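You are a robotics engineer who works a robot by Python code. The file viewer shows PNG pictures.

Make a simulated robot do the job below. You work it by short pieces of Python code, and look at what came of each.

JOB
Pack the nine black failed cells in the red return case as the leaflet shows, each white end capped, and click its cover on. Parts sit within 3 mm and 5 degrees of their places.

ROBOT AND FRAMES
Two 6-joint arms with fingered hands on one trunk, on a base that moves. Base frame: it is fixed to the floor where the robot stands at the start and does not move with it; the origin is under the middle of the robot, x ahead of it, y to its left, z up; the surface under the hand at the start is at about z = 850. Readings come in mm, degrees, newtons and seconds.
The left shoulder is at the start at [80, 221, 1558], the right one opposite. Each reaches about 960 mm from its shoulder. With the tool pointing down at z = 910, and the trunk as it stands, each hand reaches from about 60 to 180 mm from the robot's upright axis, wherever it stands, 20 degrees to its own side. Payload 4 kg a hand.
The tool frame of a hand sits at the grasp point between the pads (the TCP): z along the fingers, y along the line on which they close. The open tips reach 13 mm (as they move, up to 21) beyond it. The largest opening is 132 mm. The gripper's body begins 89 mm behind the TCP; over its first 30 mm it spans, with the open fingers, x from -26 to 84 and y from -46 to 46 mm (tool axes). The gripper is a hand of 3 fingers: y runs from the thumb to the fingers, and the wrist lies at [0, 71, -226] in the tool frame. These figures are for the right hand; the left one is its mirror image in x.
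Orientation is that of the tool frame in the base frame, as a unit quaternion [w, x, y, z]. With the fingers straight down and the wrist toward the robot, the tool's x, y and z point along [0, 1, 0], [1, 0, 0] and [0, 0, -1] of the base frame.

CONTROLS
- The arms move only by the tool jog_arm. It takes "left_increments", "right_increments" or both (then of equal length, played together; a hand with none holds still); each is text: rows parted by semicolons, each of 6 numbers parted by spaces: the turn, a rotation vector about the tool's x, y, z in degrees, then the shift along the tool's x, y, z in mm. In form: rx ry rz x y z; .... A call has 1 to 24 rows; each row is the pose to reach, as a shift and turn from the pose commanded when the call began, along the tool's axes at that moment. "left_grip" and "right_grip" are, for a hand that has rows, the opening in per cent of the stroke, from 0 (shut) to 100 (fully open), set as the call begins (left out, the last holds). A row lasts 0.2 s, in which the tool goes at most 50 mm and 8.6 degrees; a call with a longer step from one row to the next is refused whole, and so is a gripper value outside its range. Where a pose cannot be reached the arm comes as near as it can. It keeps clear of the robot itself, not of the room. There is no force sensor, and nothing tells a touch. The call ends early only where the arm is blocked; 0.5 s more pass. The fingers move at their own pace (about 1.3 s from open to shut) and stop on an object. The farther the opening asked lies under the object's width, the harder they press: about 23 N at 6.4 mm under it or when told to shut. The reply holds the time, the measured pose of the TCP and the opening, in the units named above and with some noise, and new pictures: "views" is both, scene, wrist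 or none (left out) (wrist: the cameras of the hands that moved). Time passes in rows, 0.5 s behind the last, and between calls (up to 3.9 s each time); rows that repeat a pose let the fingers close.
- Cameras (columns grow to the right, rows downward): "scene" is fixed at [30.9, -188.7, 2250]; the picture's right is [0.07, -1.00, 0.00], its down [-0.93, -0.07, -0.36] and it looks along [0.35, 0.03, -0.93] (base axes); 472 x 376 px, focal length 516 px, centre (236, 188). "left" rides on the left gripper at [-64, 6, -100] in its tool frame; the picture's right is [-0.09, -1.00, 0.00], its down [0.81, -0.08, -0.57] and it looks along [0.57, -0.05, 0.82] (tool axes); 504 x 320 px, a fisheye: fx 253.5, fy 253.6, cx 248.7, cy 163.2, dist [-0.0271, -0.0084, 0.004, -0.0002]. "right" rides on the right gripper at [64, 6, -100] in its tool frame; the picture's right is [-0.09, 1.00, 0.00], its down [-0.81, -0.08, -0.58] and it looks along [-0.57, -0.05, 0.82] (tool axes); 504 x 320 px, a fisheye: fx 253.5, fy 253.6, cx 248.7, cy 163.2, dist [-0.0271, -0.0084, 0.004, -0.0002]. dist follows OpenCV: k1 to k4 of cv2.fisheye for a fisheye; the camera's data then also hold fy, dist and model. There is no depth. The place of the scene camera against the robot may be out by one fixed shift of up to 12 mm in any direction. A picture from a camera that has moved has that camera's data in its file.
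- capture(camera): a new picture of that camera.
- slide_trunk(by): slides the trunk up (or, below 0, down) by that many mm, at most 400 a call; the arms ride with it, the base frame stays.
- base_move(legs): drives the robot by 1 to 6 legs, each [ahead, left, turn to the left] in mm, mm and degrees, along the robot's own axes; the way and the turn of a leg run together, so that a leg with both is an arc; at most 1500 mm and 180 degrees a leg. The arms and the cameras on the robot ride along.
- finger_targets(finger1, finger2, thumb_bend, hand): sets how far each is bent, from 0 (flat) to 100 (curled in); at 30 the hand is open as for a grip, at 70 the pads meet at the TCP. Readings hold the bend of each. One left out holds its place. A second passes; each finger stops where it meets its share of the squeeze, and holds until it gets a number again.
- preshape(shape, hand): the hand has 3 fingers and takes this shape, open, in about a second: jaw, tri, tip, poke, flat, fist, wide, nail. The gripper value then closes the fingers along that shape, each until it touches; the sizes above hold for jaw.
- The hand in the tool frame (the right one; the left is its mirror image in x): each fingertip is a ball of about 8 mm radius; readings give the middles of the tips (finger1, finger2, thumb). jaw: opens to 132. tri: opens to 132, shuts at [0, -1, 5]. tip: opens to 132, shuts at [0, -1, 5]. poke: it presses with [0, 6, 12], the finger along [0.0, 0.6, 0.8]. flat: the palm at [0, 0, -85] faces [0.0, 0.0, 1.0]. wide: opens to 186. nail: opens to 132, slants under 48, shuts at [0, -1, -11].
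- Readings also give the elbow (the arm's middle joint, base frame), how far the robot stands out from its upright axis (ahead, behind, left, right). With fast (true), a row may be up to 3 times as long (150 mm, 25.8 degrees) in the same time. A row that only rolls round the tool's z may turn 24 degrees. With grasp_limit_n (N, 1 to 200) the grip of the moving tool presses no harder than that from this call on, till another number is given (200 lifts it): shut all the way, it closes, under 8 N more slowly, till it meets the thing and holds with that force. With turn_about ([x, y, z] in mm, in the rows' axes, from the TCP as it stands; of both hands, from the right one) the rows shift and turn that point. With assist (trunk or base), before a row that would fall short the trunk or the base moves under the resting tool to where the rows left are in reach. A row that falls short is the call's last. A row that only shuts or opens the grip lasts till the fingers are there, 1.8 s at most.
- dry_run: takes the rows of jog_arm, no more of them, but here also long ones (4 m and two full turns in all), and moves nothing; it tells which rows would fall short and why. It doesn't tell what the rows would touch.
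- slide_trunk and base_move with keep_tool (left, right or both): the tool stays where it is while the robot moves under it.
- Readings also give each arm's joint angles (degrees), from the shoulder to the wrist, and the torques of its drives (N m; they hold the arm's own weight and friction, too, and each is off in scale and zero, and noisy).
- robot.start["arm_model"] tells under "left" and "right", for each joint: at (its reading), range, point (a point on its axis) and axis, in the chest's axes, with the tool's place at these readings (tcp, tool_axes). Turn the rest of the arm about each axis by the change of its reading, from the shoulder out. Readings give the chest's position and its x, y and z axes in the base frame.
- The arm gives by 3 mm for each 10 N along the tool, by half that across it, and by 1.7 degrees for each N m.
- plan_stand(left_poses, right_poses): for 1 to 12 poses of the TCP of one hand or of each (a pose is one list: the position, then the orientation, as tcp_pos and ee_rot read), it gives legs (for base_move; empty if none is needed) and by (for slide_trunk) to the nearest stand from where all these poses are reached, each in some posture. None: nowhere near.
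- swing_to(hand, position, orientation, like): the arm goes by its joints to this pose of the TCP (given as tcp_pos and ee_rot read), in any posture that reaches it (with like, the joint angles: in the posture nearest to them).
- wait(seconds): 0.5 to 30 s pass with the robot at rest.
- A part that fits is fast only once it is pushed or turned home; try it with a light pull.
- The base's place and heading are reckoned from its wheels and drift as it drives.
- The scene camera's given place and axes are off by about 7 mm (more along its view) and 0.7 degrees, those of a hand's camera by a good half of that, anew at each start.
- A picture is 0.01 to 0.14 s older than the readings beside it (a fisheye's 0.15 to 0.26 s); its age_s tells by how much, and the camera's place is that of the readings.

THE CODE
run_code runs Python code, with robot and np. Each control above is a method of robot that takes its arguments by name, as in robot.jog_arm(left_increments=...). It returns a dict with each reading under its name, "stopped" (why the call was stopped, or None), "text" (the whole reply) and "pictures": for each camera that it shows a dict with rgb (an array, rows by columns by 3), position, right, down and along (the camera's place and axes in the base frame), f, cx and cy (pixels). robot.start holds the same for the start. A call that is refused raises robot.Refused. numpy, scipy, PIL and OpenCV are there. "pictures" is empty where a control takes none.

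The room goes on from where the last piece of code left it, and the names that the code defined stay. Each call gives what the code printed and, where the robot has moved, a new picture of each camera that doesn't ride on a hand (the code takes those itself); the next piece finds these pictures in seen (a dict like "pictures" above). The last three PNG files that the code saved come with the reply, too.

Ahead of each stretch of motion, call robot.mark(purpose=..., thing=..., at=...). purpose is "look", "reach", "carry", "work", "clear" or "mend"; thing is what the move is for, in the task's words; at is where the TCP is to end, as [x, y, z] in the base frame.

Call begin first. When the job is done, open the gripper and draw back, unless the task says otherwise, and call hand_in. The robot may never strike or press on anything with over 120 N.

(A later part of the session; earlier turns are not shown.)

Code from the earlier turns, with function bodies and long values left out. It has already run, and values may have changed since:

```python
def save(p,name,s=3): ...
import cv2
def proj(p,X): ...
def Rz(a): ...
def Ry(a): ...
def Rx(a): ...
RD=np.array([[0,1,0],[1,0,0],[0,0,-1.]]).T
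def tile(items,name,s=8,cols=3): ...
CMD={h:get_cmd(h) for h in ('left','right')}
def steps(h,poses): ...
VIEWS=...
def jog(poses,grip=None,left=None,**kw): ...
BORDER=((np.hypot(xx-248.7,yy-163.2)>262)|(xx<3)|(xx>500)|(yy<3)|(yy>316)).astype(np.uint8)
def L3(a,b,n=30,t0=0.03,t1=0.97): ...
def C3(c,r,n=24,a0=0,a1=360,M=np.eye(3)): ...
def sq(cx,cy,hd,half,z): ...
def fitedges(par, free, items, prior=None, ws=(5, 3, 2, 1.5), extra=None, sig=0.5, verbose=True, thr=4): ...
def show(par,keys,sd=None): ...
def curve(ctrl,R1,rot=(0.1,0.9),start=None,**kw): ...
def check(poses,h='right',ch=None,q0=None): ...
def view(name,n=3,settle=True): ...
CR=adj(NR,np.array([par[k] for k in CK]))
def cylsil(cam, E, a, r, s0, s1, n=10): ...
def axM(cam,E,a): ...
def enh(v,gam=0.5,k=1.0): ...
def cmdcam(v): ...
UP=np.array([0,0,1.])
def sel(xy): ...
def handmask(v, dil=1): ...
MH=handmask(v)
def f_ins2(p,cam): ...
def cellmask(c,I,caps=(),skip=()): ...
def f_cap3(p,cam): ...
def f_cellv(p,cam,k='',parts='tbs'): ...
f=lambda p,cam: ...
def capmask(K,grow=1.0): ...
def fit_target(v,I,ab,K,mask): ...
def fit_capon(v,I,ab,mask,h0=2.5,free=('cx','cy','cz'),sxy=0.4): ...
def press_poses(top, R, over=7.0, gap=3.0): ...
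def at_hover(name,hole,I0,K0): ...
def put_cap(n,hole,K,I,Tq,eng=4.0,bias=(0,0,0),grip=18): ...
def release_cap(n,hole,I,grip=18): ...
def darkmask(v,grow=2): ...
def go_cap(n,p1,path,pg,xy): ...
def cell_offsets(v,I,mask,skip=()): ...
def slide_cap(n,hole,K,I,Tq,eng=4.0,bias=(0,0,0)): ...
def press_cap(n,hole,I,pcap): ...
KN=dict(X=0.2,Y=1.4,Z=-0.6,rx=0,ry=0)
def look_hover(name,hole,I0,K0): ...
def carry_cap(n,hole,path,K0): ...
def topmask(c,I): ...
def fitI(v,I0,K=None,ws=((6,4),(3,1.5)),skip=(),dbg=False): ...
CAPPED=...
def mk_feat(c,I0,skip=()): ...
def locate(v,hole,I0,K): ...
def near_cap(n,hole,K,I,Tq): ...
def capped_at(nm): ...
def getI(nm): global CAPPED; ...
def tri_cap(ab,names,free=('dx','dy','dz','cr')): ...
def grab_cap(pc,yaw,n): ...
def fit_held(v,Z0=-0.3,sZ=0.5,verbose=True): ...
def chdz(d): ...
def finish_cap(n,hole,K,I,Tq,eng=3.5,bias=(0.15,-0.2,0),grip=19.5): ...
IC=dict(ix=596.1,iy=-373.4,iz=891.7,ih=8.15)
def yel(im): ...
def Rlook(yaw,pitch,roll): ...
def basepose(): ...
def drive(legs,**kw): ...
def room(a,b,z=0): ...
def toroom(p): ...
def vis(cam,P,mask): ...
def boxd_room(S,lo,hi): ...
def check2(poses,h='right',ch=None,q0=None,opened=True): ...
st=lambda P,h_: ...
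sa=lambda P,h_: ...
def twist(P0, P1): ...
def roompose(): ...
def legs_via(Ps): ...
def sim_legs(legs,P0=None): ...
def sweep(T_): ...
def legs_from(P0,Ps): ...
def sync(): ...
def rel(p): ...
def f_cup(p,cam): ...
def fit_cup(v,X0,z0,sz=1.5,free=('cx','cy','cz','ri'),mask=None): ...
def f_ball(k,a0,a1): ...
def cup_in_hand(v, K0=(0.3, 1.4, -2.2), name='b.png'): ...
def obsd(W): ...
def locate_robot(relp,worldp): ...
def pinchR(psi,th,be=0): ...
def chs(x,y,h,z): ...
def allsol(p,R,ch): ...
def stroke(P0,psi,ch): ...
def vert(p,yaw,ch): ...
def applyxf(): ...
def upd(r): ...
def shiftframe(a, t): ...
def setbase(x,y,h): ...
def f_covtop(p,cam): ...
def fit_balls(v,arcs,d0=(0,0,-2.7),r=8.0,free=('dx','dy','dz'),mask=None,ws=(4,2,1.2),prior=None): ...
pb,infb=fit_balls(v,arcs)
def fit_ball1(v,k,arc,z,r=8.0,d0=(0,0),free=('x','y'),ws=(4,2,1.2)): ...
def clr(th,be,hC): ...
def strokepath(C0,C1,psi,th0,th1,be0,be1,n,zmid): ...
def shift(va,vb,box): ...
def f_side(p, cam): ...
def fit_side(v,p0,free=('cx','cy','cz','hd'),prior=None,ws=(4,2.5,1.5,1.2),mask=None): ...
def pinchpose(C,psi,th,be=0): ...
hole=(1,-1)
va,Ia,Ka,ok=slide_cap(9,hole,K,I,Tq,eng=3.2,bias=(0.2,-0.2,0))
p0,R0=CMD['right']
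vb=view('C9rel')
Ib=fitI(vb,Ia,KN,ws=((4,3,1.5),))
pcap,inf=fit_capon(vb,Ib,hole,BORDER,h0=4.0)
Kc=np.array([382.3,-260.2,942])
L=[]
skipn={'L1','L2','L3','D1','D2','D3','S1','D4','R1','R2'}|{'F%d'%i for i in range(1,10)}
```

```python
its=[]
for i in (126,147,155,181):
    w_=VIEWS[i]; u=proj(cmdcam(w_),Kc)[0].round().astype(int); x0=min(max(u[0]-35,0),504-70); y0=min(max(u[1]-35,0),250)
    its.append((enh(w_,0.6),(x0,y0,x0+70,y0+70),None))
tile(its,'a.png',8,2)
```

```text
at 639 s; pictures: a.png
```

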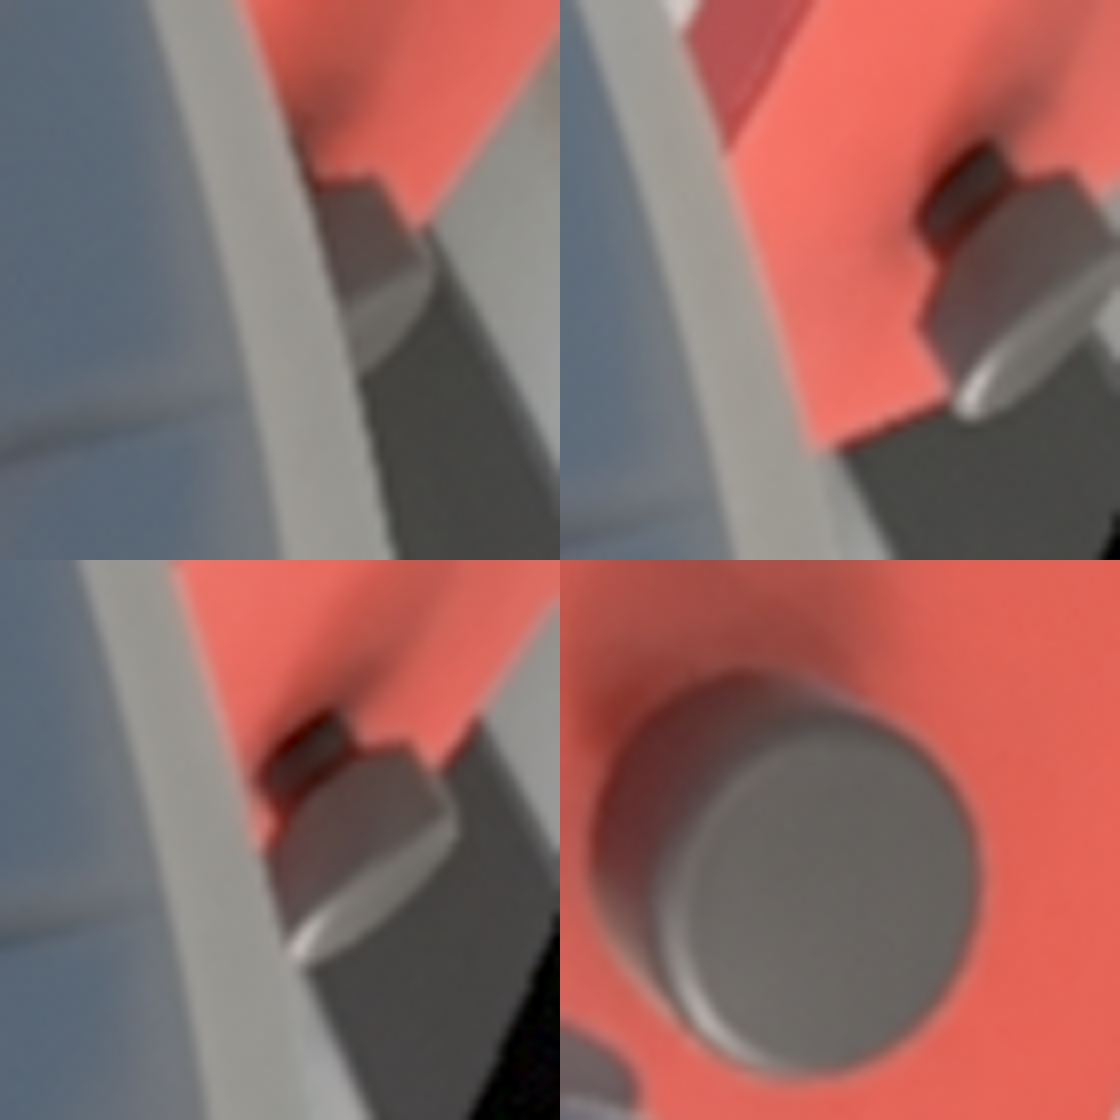

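```python
def f_knob(p,cam,k=''):
    E=np.array([p['x'+k],p['y'+k],p['top']]); M=axM(cam,E,UP)
    return [C3(E-[0,0,0.5],p['r']-0.3,20,100,260,M),C3(E-[0,0,p['h']],p['r'],20,-80,80,M)]+cylsil(cam,E,UP,p['r'],-2.5,-p['h']+1,6)
items=[(VIEWS[i]['rgb'],np.maximum(BORDER,MH if i!=181 else BORDER),(lambda c:lambda p:c)(cmdcam(VIEWS[i])),(lambda k:lambda p,cam:f_knob(p,cam,k))(k)) for i,k in [(147,''),(155,''),(181,'2')]]
p=dict(x=382.3,y=-260.2,x2=389.5,y2=-253.8,top=953,r=14,h=14)
p,inf,sd=fitedges(p,['x','y','x2','y2','top','r','h'],items,{'x':(382.3,0.7),'y':(-260.2,0.7)},ws=(4,3,2,1.5),thr=6); show(p,['x','y','x2','y2','top','r','h'],sd)
its=[]
for j,i in enumerate((147,155,181)):
    w_=VIEWS[i]; u=proj(cmdcam(w_),Kc)[0].round().astype(int); x0=min(max(u[0]-35,0),504-70); y0=min(max(u[1]-35,0),250)
    its.append((enh(w_,0.6),(x0,y0,x0+70,y0+70),[inf[j]['U'],proj(cmdcam(w_),C3([382.3,-260.2,926],7,20)[0])]))
tile(its,'a.png',7,3)
```

```text
edges [(40, 0.14), (48, 0.24), (52, 0.13)]
x 380.61(0.60), y -262.97(0.35), x2 388.76(0.16), y2 -255.78(0.09), top 954.91(0.22), r 15.02(0.08), h 15.77(0.22)
at 639 s; pictures: a.png
```

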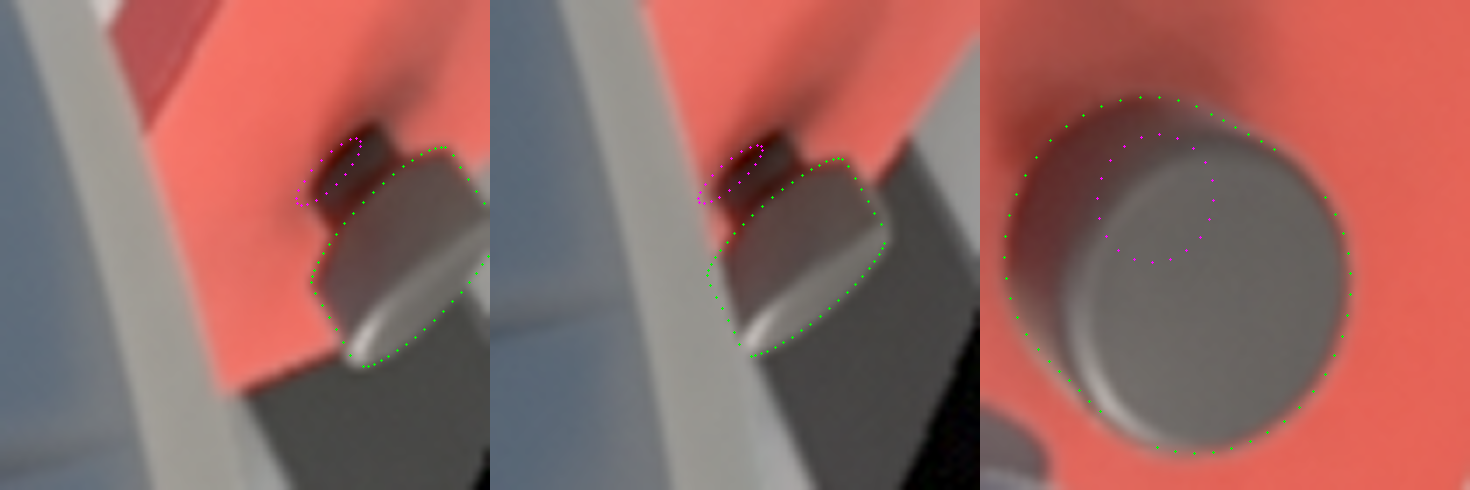

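```python
p0,R0=CMD['right']; YK=8.3-180; RK=Rz(YK)@RD
pm=np.array([592.,-392,1000])
path=curve([p0+[0,0,30],pm+[20,-6,-10],pm],RK,vmax=22,a=1.5,b=1.5)
o,q=check(path); print(len(path),o[:,3:].min(0).round(1),q)
robot.mark(purpose='clear',thing='yellow cap 9',at=[float(x) for x in pm])
path=[(p0+[0,0,5],R0),(p0+[0,0,14],R0)]+curve([p0+[0,0,40],pm+[20,-6,-8],pm],RK,start=(p0+[0,0,14],R0),vmax=20,a=0.6,b=2)
print(len(path),steps('right',path))
jog(path,grip=60)
v=view('A1'); save(v,'a.png',3)
```

```text
6 [ 17.4   0.  120.1 227.3  79.4] [ 20.31  27.59  91.56  18.39 -83.4  154.57]
7 (np.float64(18.525137358718958), np.float64(0.3064251720810135))
t 641.1 tcp [ 592.   -389.33  998.8 ] meas-cmd [ 0.    2.67 -1.2 ] [-0.07  0.25 -0.01] w 78.9 q [ 20.2  26.8  93.2  18.3 -84.2 154.9] chest 1405.7
at 642 s; pictures: scene, a.png
```

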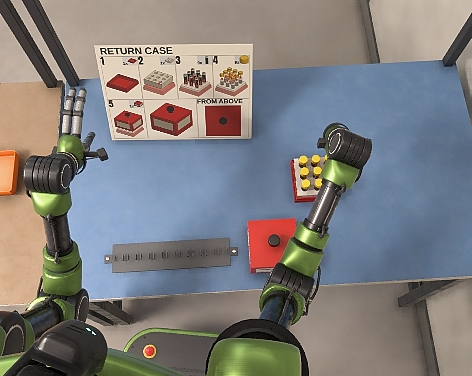

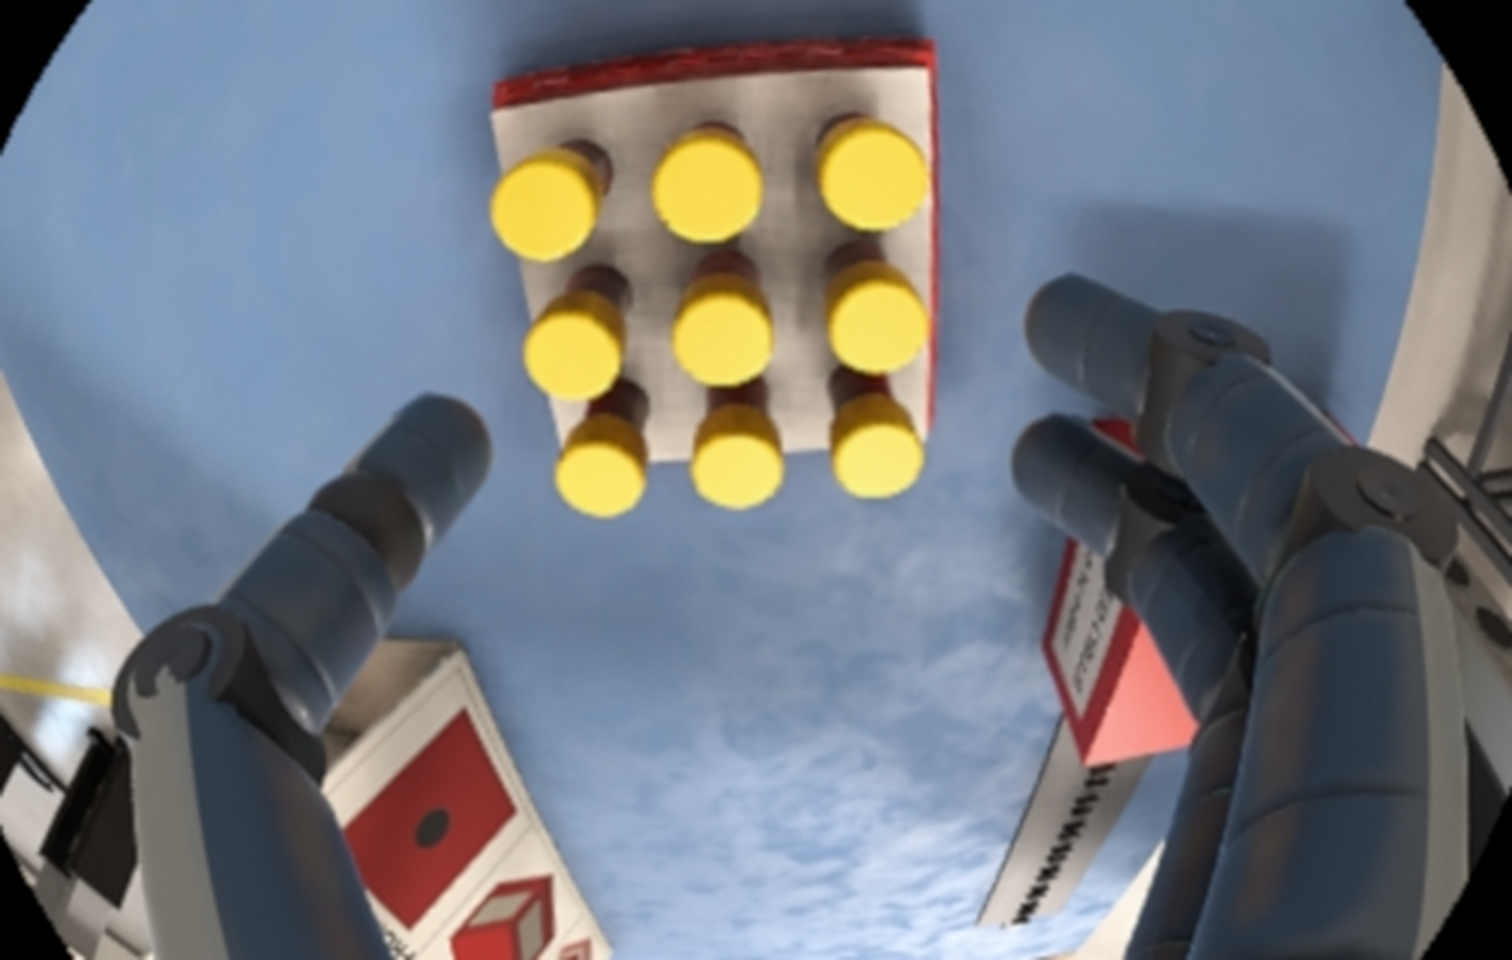

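```python
_MH=MH; MH=np.maximum(BORDER,darkmask(v,1)*0)
c=cmdcam(v)
try: IA=fitIfree(v,IC,None)
finally: MH=_MH
pts=[]
for ab in sorted(CAPPED):
    p_,inf=fit_capon(v,IA,ab,BORDER,h0=2.0,sxy=0.25); pts.append(inf[0]['U'])
tile([(v,(150,0,330,185),[np.vstack(pts)])],'a.png',6,1)
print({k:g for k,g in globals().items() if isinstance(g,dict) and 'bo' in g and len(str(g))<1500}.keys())
```

```text
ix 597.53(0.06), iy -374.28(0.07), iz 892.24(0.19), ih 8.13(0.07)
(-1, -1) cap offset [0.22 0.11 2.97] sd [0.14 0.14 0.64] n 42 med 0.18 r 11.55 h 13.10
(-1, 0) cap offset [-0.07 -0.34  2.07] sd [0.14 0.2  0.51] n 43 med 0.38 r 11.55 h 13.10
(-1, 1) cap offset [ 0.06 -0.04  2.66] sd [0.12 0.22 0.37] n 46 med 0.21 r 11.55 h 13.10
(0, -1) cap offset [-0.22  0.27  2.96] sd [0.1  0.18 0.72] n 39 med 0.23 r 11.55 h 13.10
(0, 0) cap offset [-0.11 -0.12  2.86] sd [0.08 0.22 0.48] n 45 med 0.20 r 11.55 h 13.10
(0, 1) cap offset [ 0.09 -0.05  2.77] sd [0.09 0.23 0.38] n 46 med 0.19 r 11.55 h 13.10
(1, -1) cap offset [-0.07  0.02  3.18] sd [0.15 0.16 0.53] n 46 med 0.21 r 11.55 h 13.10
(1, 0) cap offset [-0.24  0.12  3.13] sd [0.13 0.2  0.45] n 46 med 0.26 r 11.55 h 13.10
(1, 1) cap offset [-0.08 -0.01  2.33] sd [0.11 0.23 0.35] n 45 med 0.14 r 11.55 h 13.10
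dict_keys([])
at 642 s; pictures: a.png
```

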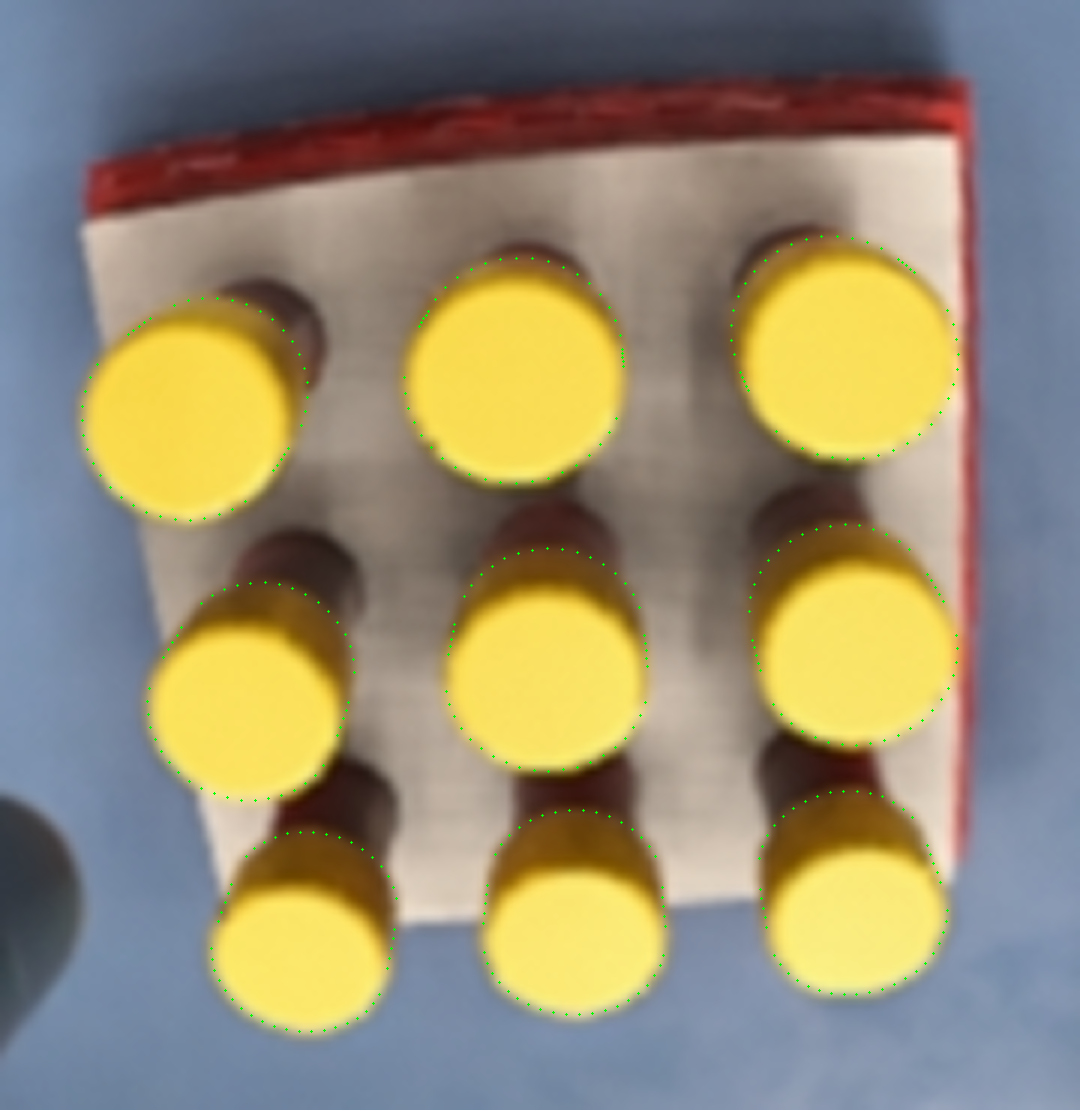

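```python
byname={w_['name']:w_ for w_ in VIEWS}
tile([(enh(byname['C9v3'],0.6),(195,35,255,85),None),(enh(byname['C9v3'],0.6),(350,35,410,85),None),(enh(byname['A1'],0.6),(155,10,215,60),None),(enh(byname['A1'],0.6),(265,0,325,50),None)],'a.png',12,2)
```

```text
at 642 s; pictures: a.png
```

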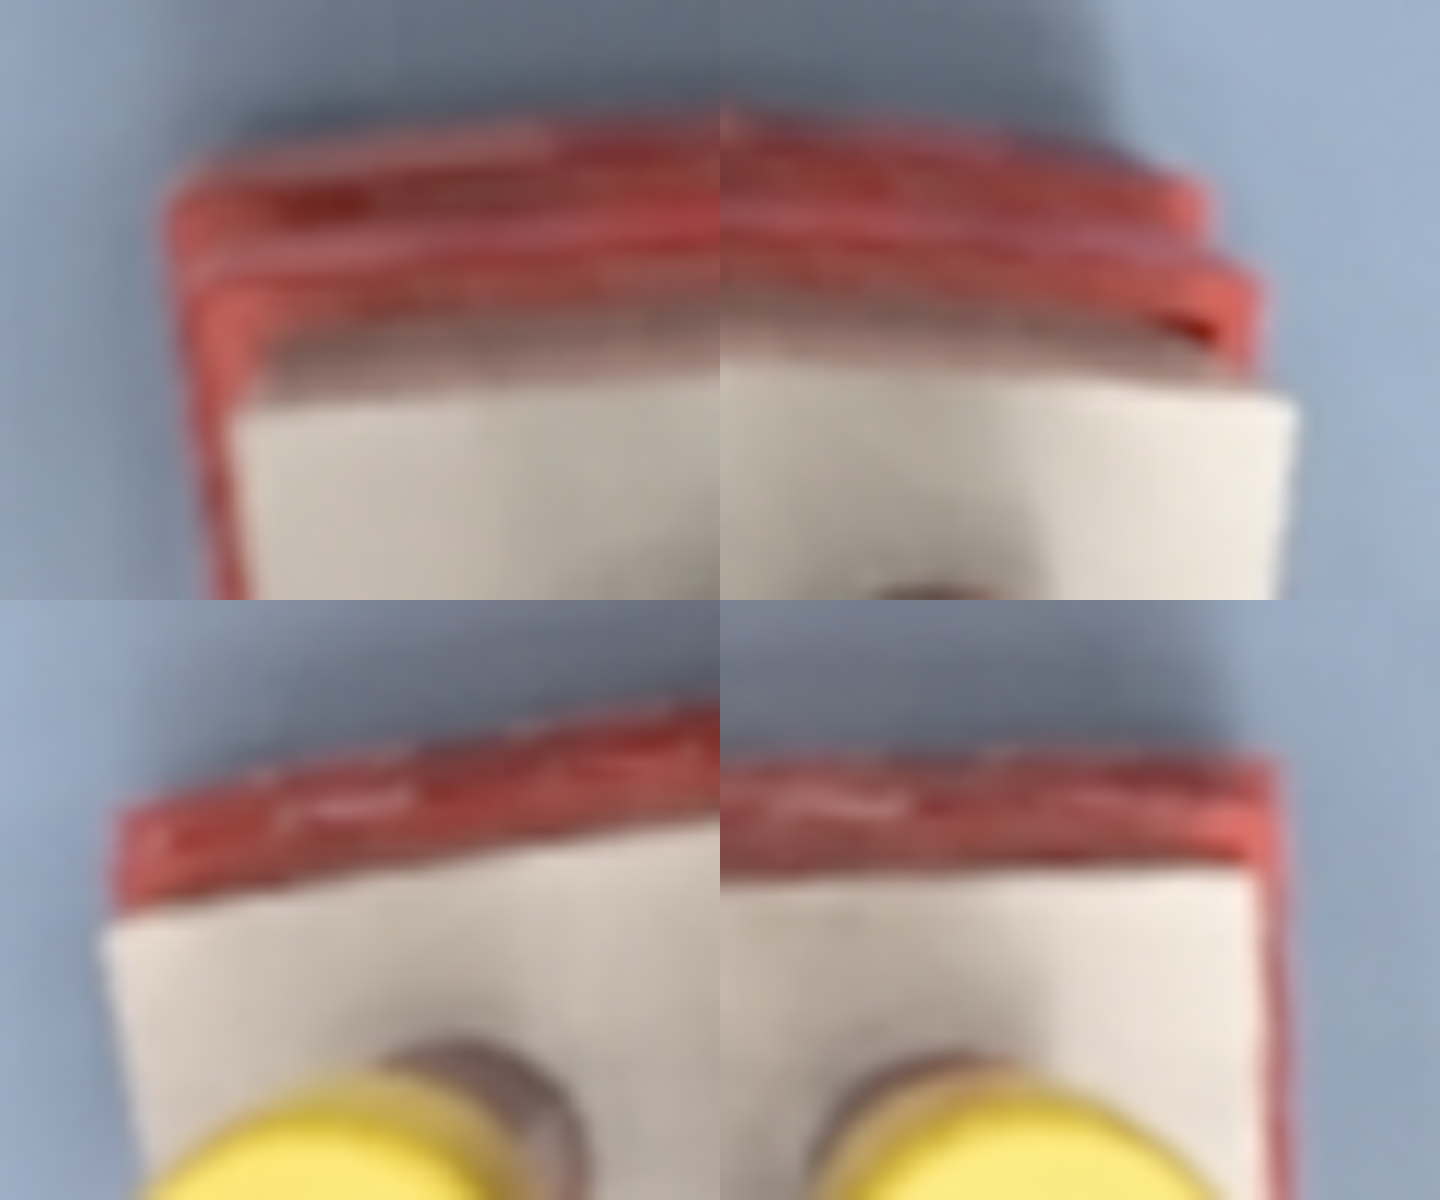

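```python
def base_sil(I,p,cam):
    R=Rz(I['ih']); c0=np.array([I['ix'],I['iy'],0])+R@[p['dx'],p['dy'],0]; hd=I['ih']+p['dh']; zt=I['iz']-38.3
    lo=sq(c0[0],c0[1],hd,p['bo'],zt); st=sq(c0[0],c0[1],hd,p['bo'],zt+13.5); to=sq(c0[0],c0[1],hd,p['bu'],zt+25.6)
    cr=R.T@(cam['position']-np.array([I['ix'],I['iy'],0])); F=[]
    F.append(L3(lo[2],lo[3],30) if cr[1]<-63.5 else L3(st[2],st[3],30))
    for sg,(i,j) in [(1,(2,1)),(-1,(3,0))]:
        t=lambda half,z:(half-sg*cr[0])/(cr[2]-z)
        a,b,c_=t(63.5,zt+13.5),t(60.95,zt+25.6),t(56.97,I['iz'])
        if max(a,b)-c_>0.006: F.append(L3(st[i],st[j],20,0.02,0.6) if a>b else L3(to[i],to[j],20,0.02,0.6))
        else: F.append(L3(to[i],to[j],4,0.005,0.04))
    return F
def Iof(w_):
    c=cmdcam(w_); I,info,sd=fitedges(dict(IC,iz=IC['iz']-(5.4 if 'press' in w_['name'] else 0)),['ix','iy','iz','ih'],[(w_['rgb'],np.maximum(np.maximum(MH,darkmask(w_)),cellmask(c,IC,caps=CAPPED)),lambda p:c,f_ins2)],{},ws=(6,4,2,1.2),thr=10,verbose=False); return I
names=['C9v3','C9rel','C9press','A1','C8rel','C7rel','C6rel','C5rel','C4rel','C3rel','C2rel']
items=[];its=[]
for nm in names:
    if nm not in byname: continue
    w_=byname[nm]; Iw=IA if nm=='A1' else Iof(w_); c=cmdcam(w_); print(nm,np.round(list(Iw.values()),2),(Rz(8.15).T@(c['position']-[596.1,-373.4,0])).round())
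    items.append((w_['rgb'],np.maximum(np.maximum(MH if nm!='A1' else BORDER,darkmask(w_)*cv2.dilate(MH,np.ones((31,31),np.uint8))),cellmask(c,Iw,caps=CAPPED)),(lambda c:lambda p:c)(c),(lambda Iw:lambda p,cam:base_sil(Iw,p,cam))(Iw)))
pb,inf,sd=fitedges(dict(dx=0,dy=0,dh=0,bo=63.5,bu=60.95),['dx','dy','dh','bo','bu'],items,{'bo':(63.5,0.3),'bu':(60.95,0.3)},ws=(2,1.5),thr=8); show(pb,list(pb),sd)
tile([(dict(rgb=it[0]),(100,0,420,170),[i['U'][i['ok']]]) for it,i in list(zip(items,inf))[:8:2]]+[(dict(rgb=items[3][0]),(100,0,420,170),[inf[3]['U'][inf[3]['ok']]])],'a.png',3,2)
```

```text
C9v3 [ 595.6  -372.97  891.49    8.22] [  35.  -91. 1032.]
C9rel [ 595.77 -373.71  891.83    8.22] [  34.  -91. 1026.]
C9press [ 595.81 -373.67  886.39    8.22] [  30.  -91. 1026.]
A1 [ 597.53 -374.28  892.24    8.13] [ -10.  -72. 1090.]
C8rel [ 596.2  -373.9   891.72    8.35] [  34.  -55. 1025.]
C7rel [ 618.21 -110.39  591.52   16.44] [  35.  -18. 1026.]
C6rel [ 595.75 -372.86  891.82    8.06] [   1.  -90. 1028.]
C5rel [ 595.89 -372.7   891.6     8.14] [   1.  -53. 1029.]
Traceback (most recent call last):
  File "code248", line 18, in <module>
    w_=byname[nm]; Iw=IA if nm=='A1' else Iof(w_); c=cmdcam(w_); print(nm,np.round(list(Iw.values()),2),(Rz(8.15).T@(c['position']-[596.1,-373.4,0])).round())
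                                          ~~~^^^^
  File "code248", line 13, in Iof
    c=cmdcam(w_); I,info,sd=fitedges(dict(IC,iz=IC['iz']-(5.4 if 'press' in w_['name'] else 0)),['ix','iy','iz','ih'],[(w_['rgb'],np.maximum(np.maximum(MH,darkmask(w_)),cellmask(c,IC,caps=CAPPED)),lambda p:c,f_ins2)],{},ws=(6,4,2,1.2),thr=10,verbose=False); return I
                            ~~~~~~~~^^^^^^^^^^^^^^^^^^^^^^^^^^^^^^^^^^^^^^^^^^^^^^^^^^^^^^^^^^^^^^^^^^^^^^^^^^^^^^^^^^^^^^^^^^^^^^^^^^^^^^^^^^^^^^^^^^^^^^^^^^^^^^^^^^^^^^^^^^^^^^^^^^^^^^^^^^^^^^^^^^^^^^^^^^^^^^^^^^^^^^^^^^^^^^^^^^^^^^^^^^^^^^^^^^^^^^^^^^^^
  File "code14", line 66, in fitedges
    s=least_squares(res,[par[k] for k in free],diff_step=None,method='lm',max_nfev=12*(len(free)+1))
ValueError: Method 'lm' doesn't work when the number of residuals is less than the number of variables.
at 642 s; pictures: none, as the robot has not moved
```

```python
names=['C9v3','C9rel','C9press','A1','C8rel','C6rel','C5rel','C3rel','C2rel','C1rel','C1v']
items=[]
for nm in names:
    if nm not in byname: continue
    w_=byname[nm]
    try: Iw=IA if nm=='A1' else Iof(w_)
    except Exception: continue
    if abs(Iw['ix']-596)>3 or abs(Iw['iy']+373.4)>3: continue
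    c=cmdcam(w_); print(nm,np.round(list(Iw.values()),2),(Rz(8.15).T@(c['position']-[596.1,-373.4,0])).round())
    items.append((w_['rgb'],np.maximum(np.maximum(MH if nm!='A1' else BORDER,darkmask(w_)*cv2.dilate(MH,np.ones((31,31),np.uint8))),cellmask(c,Iw,caps=CAPPED)),(lambda c:lambda p:c)(c),(lambda Iw:lambda p,cam:base_sil(Iw,p,cam))(Iw)))
pb,inf,sd=fitedges(dict(dx=0,dy=0,dh=0,bo=63.5,bu=60.95),['dx','dy','dh','bo','bu'],items,{'bo':(63.5,0.3),'bu':(60.95,0.3)},ws=(2,1.5),thr=8); show(pb,list(pb),sd)
tile([(dict(rgb=it[0]),(100,0,420,170),[i['U'][i['ok']]]) for it,i in [(items[k],inf[k]) for k in (0,3,5,len(items)-1)]],'a.png',3,2)
```

```text
C9v3 [ 595.6  -372.97  891.49    8.22] [  35.  -91. 1032.]
C9rel [ 595.77 -373.71  891.83    8.22] [  34.  -91. 1026.]
C9press [ 595.81 -373.67  886.39    8.22] [  30.  -91. 1026.]
A1 [ 597.53 -374.28  892.24    8.13] [ -10.  -72. 1090.]
C8rel [ 596.2  -373.9   891.72    8.35] [  34.  -55. 1025.]
C6rel [ 595.75 -372.86  891.82    8.06] [   1.  -90. 1028.]
C5rel [ 595.89 -372.7   891.6     8.14] [   1.  -53. 1029.]
C3rel [ 596.2  -373.87  892.21    8.19] [ -30.  -15. 1029.]
C2rel [ 595.87 -373.64  891.82    8.06] [ -30.  -54. 1027.]
C1rel [ 595.94 -373.79  892.32    8.05] [ -28.  -90. 1043.]
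C1v [ 596.   -373.74  892.29    8.05] [ -28.  -89. 1037.]
edges [(44, 0.14), (44, 0.1), (44, 0.15), (19, 0.2), (20, 0.12), (38, 0.27), (8, 0.62), (9, 0.35), (20, 0.31), (45, 0.21), (44, 0.18)]
dx -0.46(0.05), dy -0.36(0.06), dh -0.04(0.05), bo 63.62(0.05), bu 61.25(0.06)
at 642 s; pictures: a.png
```

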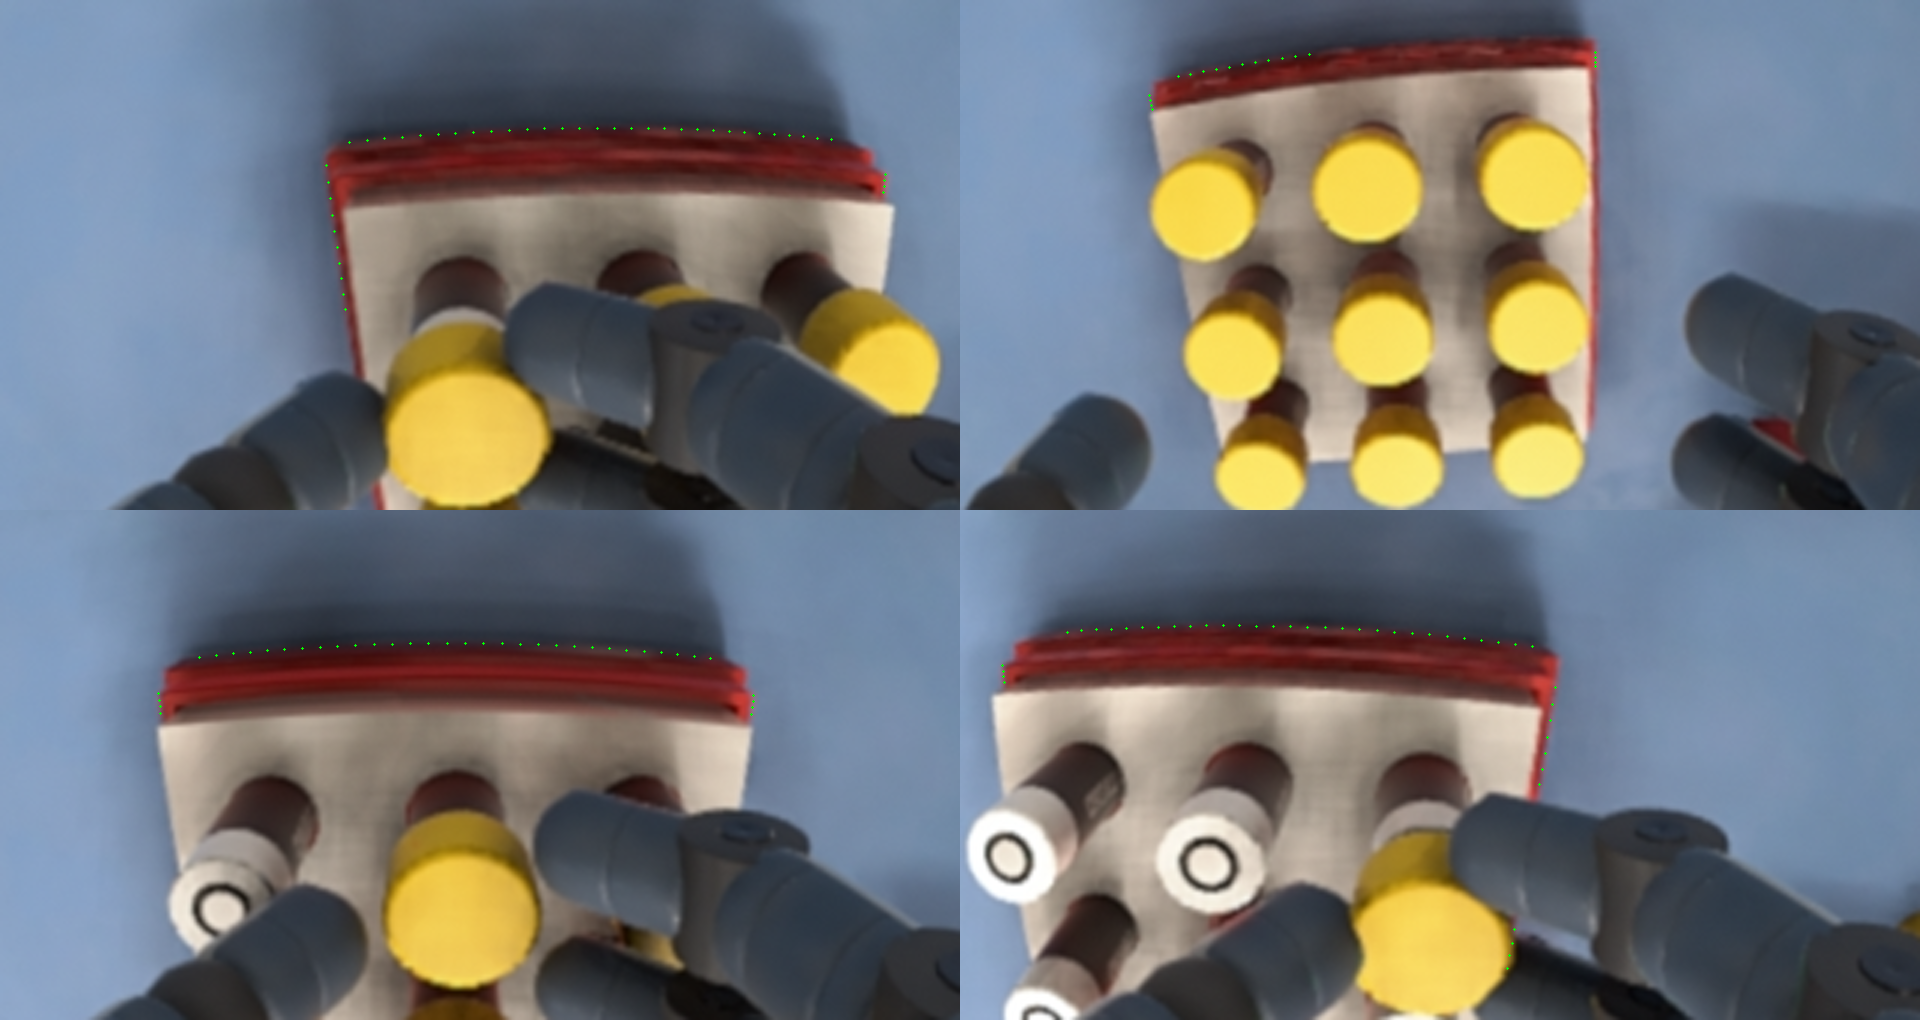

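```python
BOFF=dict(dx=-0.46,dy=-0.36,dh=-0.04,bo=63.62,bu=61.25)
p0,R0=CMD['right']; pg=np.array([381.0,-261.0,949.5])-RK@[0,0.9,0]
path=curve([p0+[-80,50,8],pg+[10,-6,75],pg+[0,0,45],pg],RK,vmax=38,a=2,b=3.5)
o,q=check(path); print(len(path)); print(o.round(0),q)
```

```text
11
[[ 585. -387. 1001.   17.    0.  119.  255.  139.]
 [ 563. -374. 1003.   16.    0.  117.  259.  141.]
 [ 534. -356. 1006.   14.    0.   93.  267.  143.]
 [ 506. -338. 1008.   13.    0.   77.  278.  133.]
 [ 477. -320. 1009.   11.    0.   71.  292.  124.]
 [ 448. -302. 1009.   10.    0.   53.  308.  117.]
 [ 419. -284. 1004.    9.    0.   37.  323.  112.]
 [ 393. -268.  990.    8.    0.   23.  334.  109.]
 [ 383. -262.  969.    8.    0.    2.  331.  107.]
 [ 382. -261.  954.    9.    0.   -7.  325.   92.]
 [ 382. -261.  950.    9.    0.   -8.  323.   87.]] [ 10.59  -9.99 131.24  12.46 -83.13 163.27]
at 642 s; pictures: none, as the robot has not moved
```

```python
robot.mark(purpose='reach',thing='cover of the red return case',at=[float(x) for x in pg])
jog(path,grip=44)
v=view('K0',n=5); print(v['tips'].tolist(),v['w']); save(v,'a.png',3)
```

```text
t 644.5 tcp [ 381.   -261.24  948.8 ] meas-cmd [-0.89 -0.37 -0.7 ] [-0.07  0.25 -0.01] w 57.1 q [ 10.6 -10.5 131.9  12.5 -83.5 163.3] chest 1405.5
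[[12.2, 36.6, 3.9], [-12.4, 36.7, 5.2], [0.4, -37.5, 4.1]] 57.1
at 645 s; pictures: scene, a.png
```

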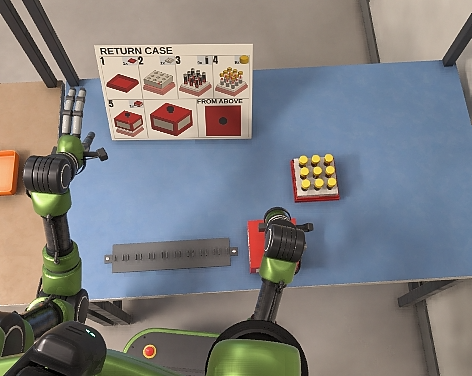

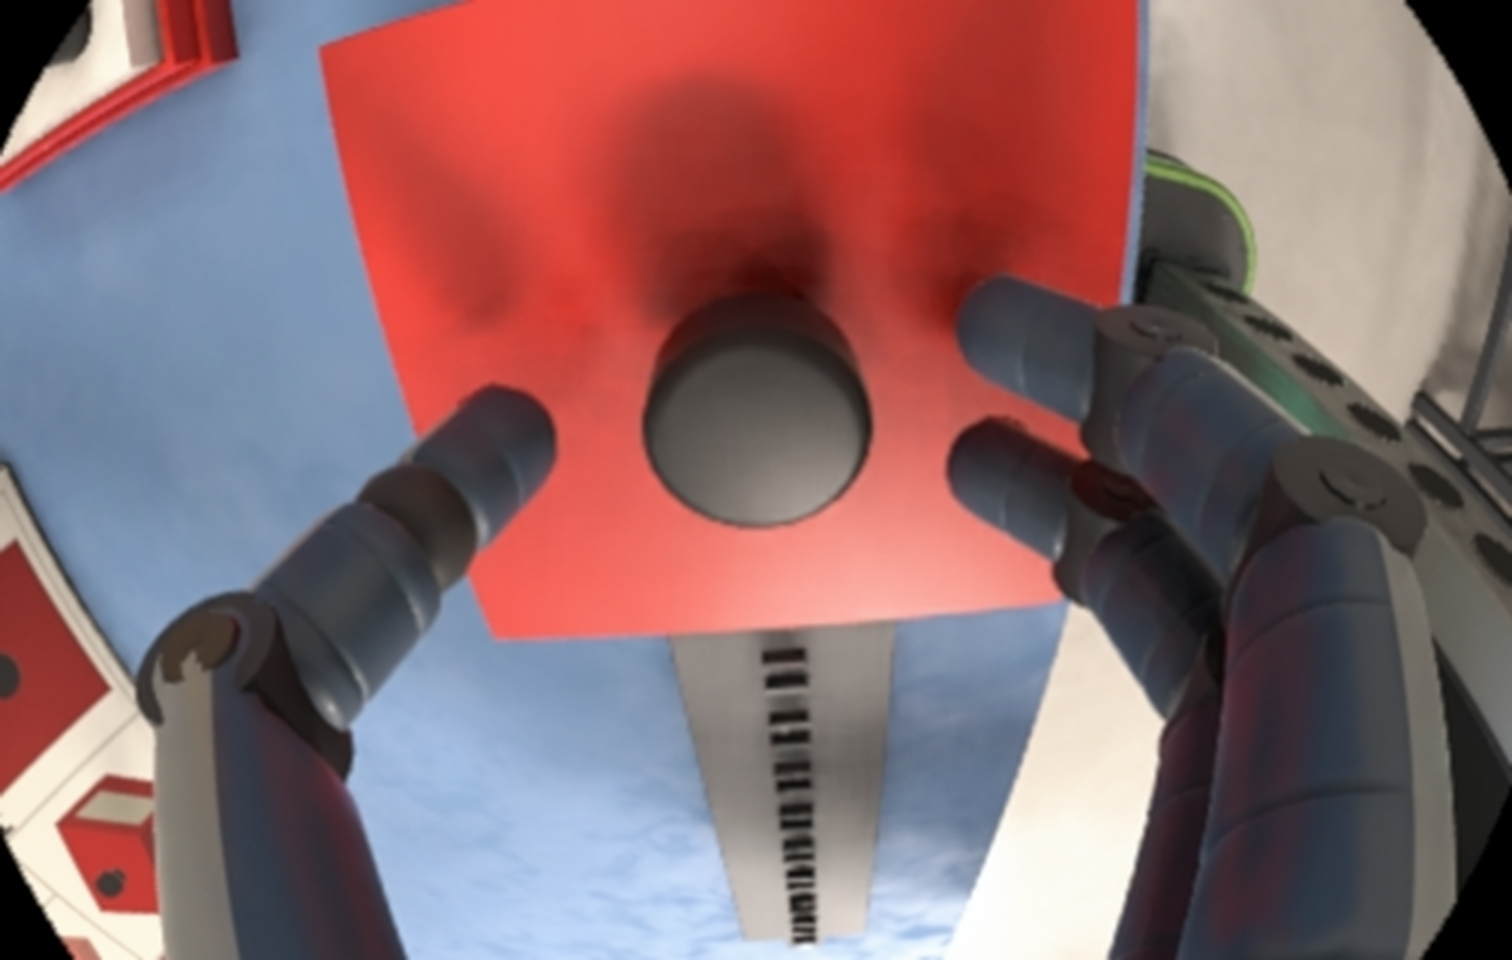

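```python
def covM(p): return Rz(p['h'])@Rx(p['rx'])@Ry(p['ry'])
def f_covT(p,cam):
    # cover top in the tool frame; local z = tool z (down)
    M=covM(p); C=np.array([p['X'],p['Y'],p['Z']]); w=p['w']
    c=[C+M@[a*w,b*w,0] for a,b in [(1,-1),(1,1),(-1,1),(-1,-1)]]
    return [L3(c[0],c[1],60,0.01,0.99),L3(c[1],c[2],60,0.01,0.99),L3(c[2],c[3],50,0.01,0.99),L3(c[3],c[0],60,0.01,0.99)]
def f_knobT(p,cam):
    M=covM(p); a=-M[:,2]; E=np.array([p['X'],p['Y'],p['Z']])+a*p['kt']+M@[p.get('ox',0),p.get('oy',0),0]; A=axM(cam,E,a)
    return [C3(E-0.5*a,p['r']-0.3,24,100,260,A),C3(E-a*p['hh'],p['r'],20,-75,75,A)]
def notred(v,grow=2):
    im=v['rgb']; m=((im[...,0]<im[...,2]+25)&(im.max(2)<150)&(im[...,2]-im[...,0]<42)).astype(np.uint8); return m
def fingermask(v):
    # projected finger links, from the read fingertips
    m=np.zeros((320,504),np.uint8); t=v['tips']
    for k,(x,sg) in enumerate([(12,1),(-12,1),(0,-1)]):
        tip=np.array([x,t[k][1],2.3]); y=abs(tip[1])
        J=[tip,np.array([x,sg*(y+13),-12.]),np.array([x,sg*(44+0.45*(y-17)),-42.]),np.array([x,sg*38,-90.])]
        for a,b,r in zip(J[:-1],J[1:],(11.5,15,17)):
            for s in np.linspace(0,1,8):
                B=a+(b-a)*s; P=proj(CR,f_ball('',0,360)(dict(x=B[0],y=B[1],z=B[2],r=r),CR)[0][0])
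                cv2.fillConvexPoly(m,cv2.convexHull(np.round(P).astype(np.int32)),1)
    return np.maximum(m,BORDER)
def fit_cov(v,p,free,prior=None,ws=(5,3,1.5,1.2),knob=True):
    m=fingermask(v); items=[(v['rgb'],m,lambda p:CR,f_covT)]+([(v['rgb'],m,lambda p:CR,f_knobT)] if knob else [])
    p,inf,sd=fitedges(p,list(free),items,prior or {},ws=ws,thr=8); show(p,list(p),sd); return p,inf,m
v=VIEWS[-1]
p=dict(X=0,Y=0.9,Z=23.5,h=0,rx=0,ry=0,w=63.62,kt=29.5,r=15.0,hh=15.8,ox=0,oy=0)
pA,inf,m=fit_cov(v,p,['X','Y','Z','h'],knob=False,ws=(8,5,3,1.5))
pB,inf,m=fit_cov(v,pA,['X','Y','Z','h','rx','ry'],knob=False,ws=(2,1.2))
pC,inf,m=fit_cov(v,pB,['X','Y','Z','h','rx','ry','kt','r','hh','oy'],ws=(3,2,1.2))
im=v['rgb'].copy(); im[m>0]*=0.6
tile([(dict(rgb=im),(60,0,420,240),[i['U'][i['ok']] for i in inf])],'a.png',4,1)
```

```text
edges [(116, 0.13)]
X 0.77(0.09), Y 0.02(0.06), Z 22.87(0.07), h 0.52(0.07), rx 0.00, ry 0.00, w 63.62, kt 29.50, r 15.00, hh 15.80, ox 0.00, oy 0.00
edges [(117, 0.05)]
X 0.95(0.16), Y 0.22(0.08), Z 22.84(0.08), h 0.47(0.11), rx 0.27(0.16), ry -0.22(0.11), w 63.62, kt 29.50, r 15.00, hh 15.80, ox 0.00, oy 0.00
edges [(117, 0.05), (40, 0.14)]
X 0.95(0.15), Y 0.22(0.08), Z 22.84(0.08), h 0.47(0.11), rx 0.27(0.16), ry -0.23(0.11), w 63.62, kt 27.32(0.31), r 15.53(0.12), hh 14.74(0.66), ox 0.00, oy 0.09(0.14)
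at 645 s; pictures: a.png
```

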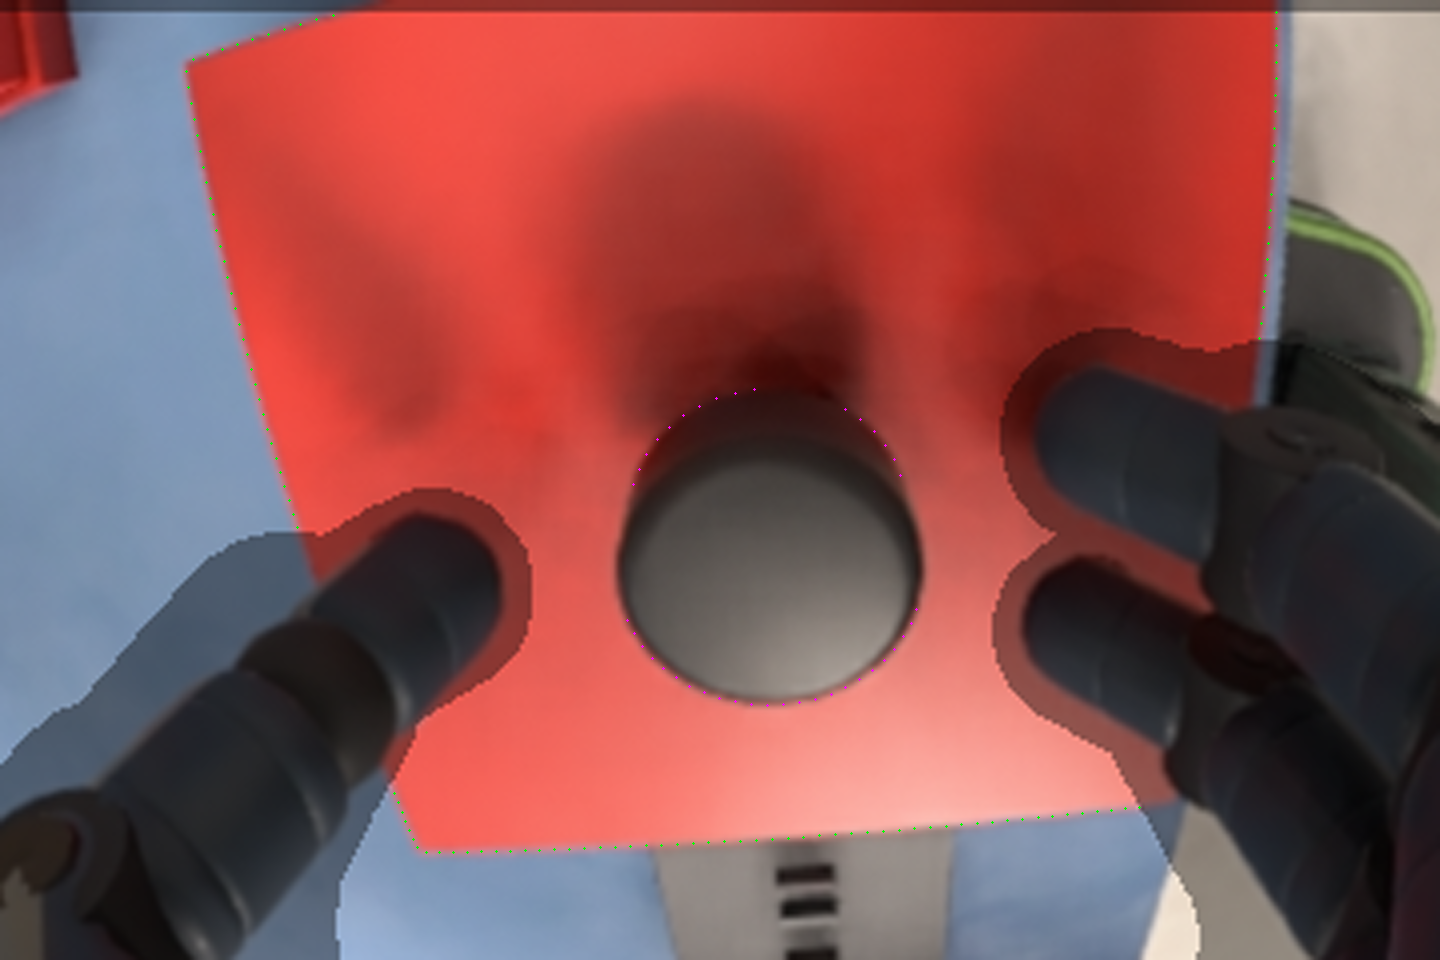

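```python
COV0=dict(pC); p0,R0=CMD['right']; p1=p0+R0@[0.7,-0.6,0]
jog([(p1,R0)]*3,grip=10,grasp_limit_n=20)
v=view('K1',n=4); print(v['tips'].tolist(),v['w'])
pK,inf,m=fit_cov(v,dict(COV0,X=0.2,Y=0.9),['X','Y','Z','h','rx','ry'],knob=False,ws=(6,3,1.5,1.2))
im=v['rgb'].copy(); im[m>0]*=0.7
tile([(dict(rgb=im),(60,0,420,240),[i['U'][i['ok']] for i in inf])],'a.png',4,1)
```

```text
t 646.5 tcp [ 382.55 -260.81  948.7 ] meas-cmd [-0.04  0.67 -0.8 ] [-0.14  0.49 -0.17] w 24.2 q [ 10.6 -10.3 131.8  12.4 -83.6 163.3] chest 1405.5
[[11.8, 20.0, 5.3], [-11.4, 19.5, 5.1], [-0.1, -19.3, 3.0]] 24.2
edges [(99, 0.09)]
X 0.76(0.20), Y 1.59(0.13), Z 22.78(0.09), h 1.12(0.16), rx 0.83(0.25), ry -0.07(0.13), w 63.62, kt 27.32, r 15.53, hh 14.74, ox 0.00, oy 0.09
at 647 s; pictures: scene, a.png
```

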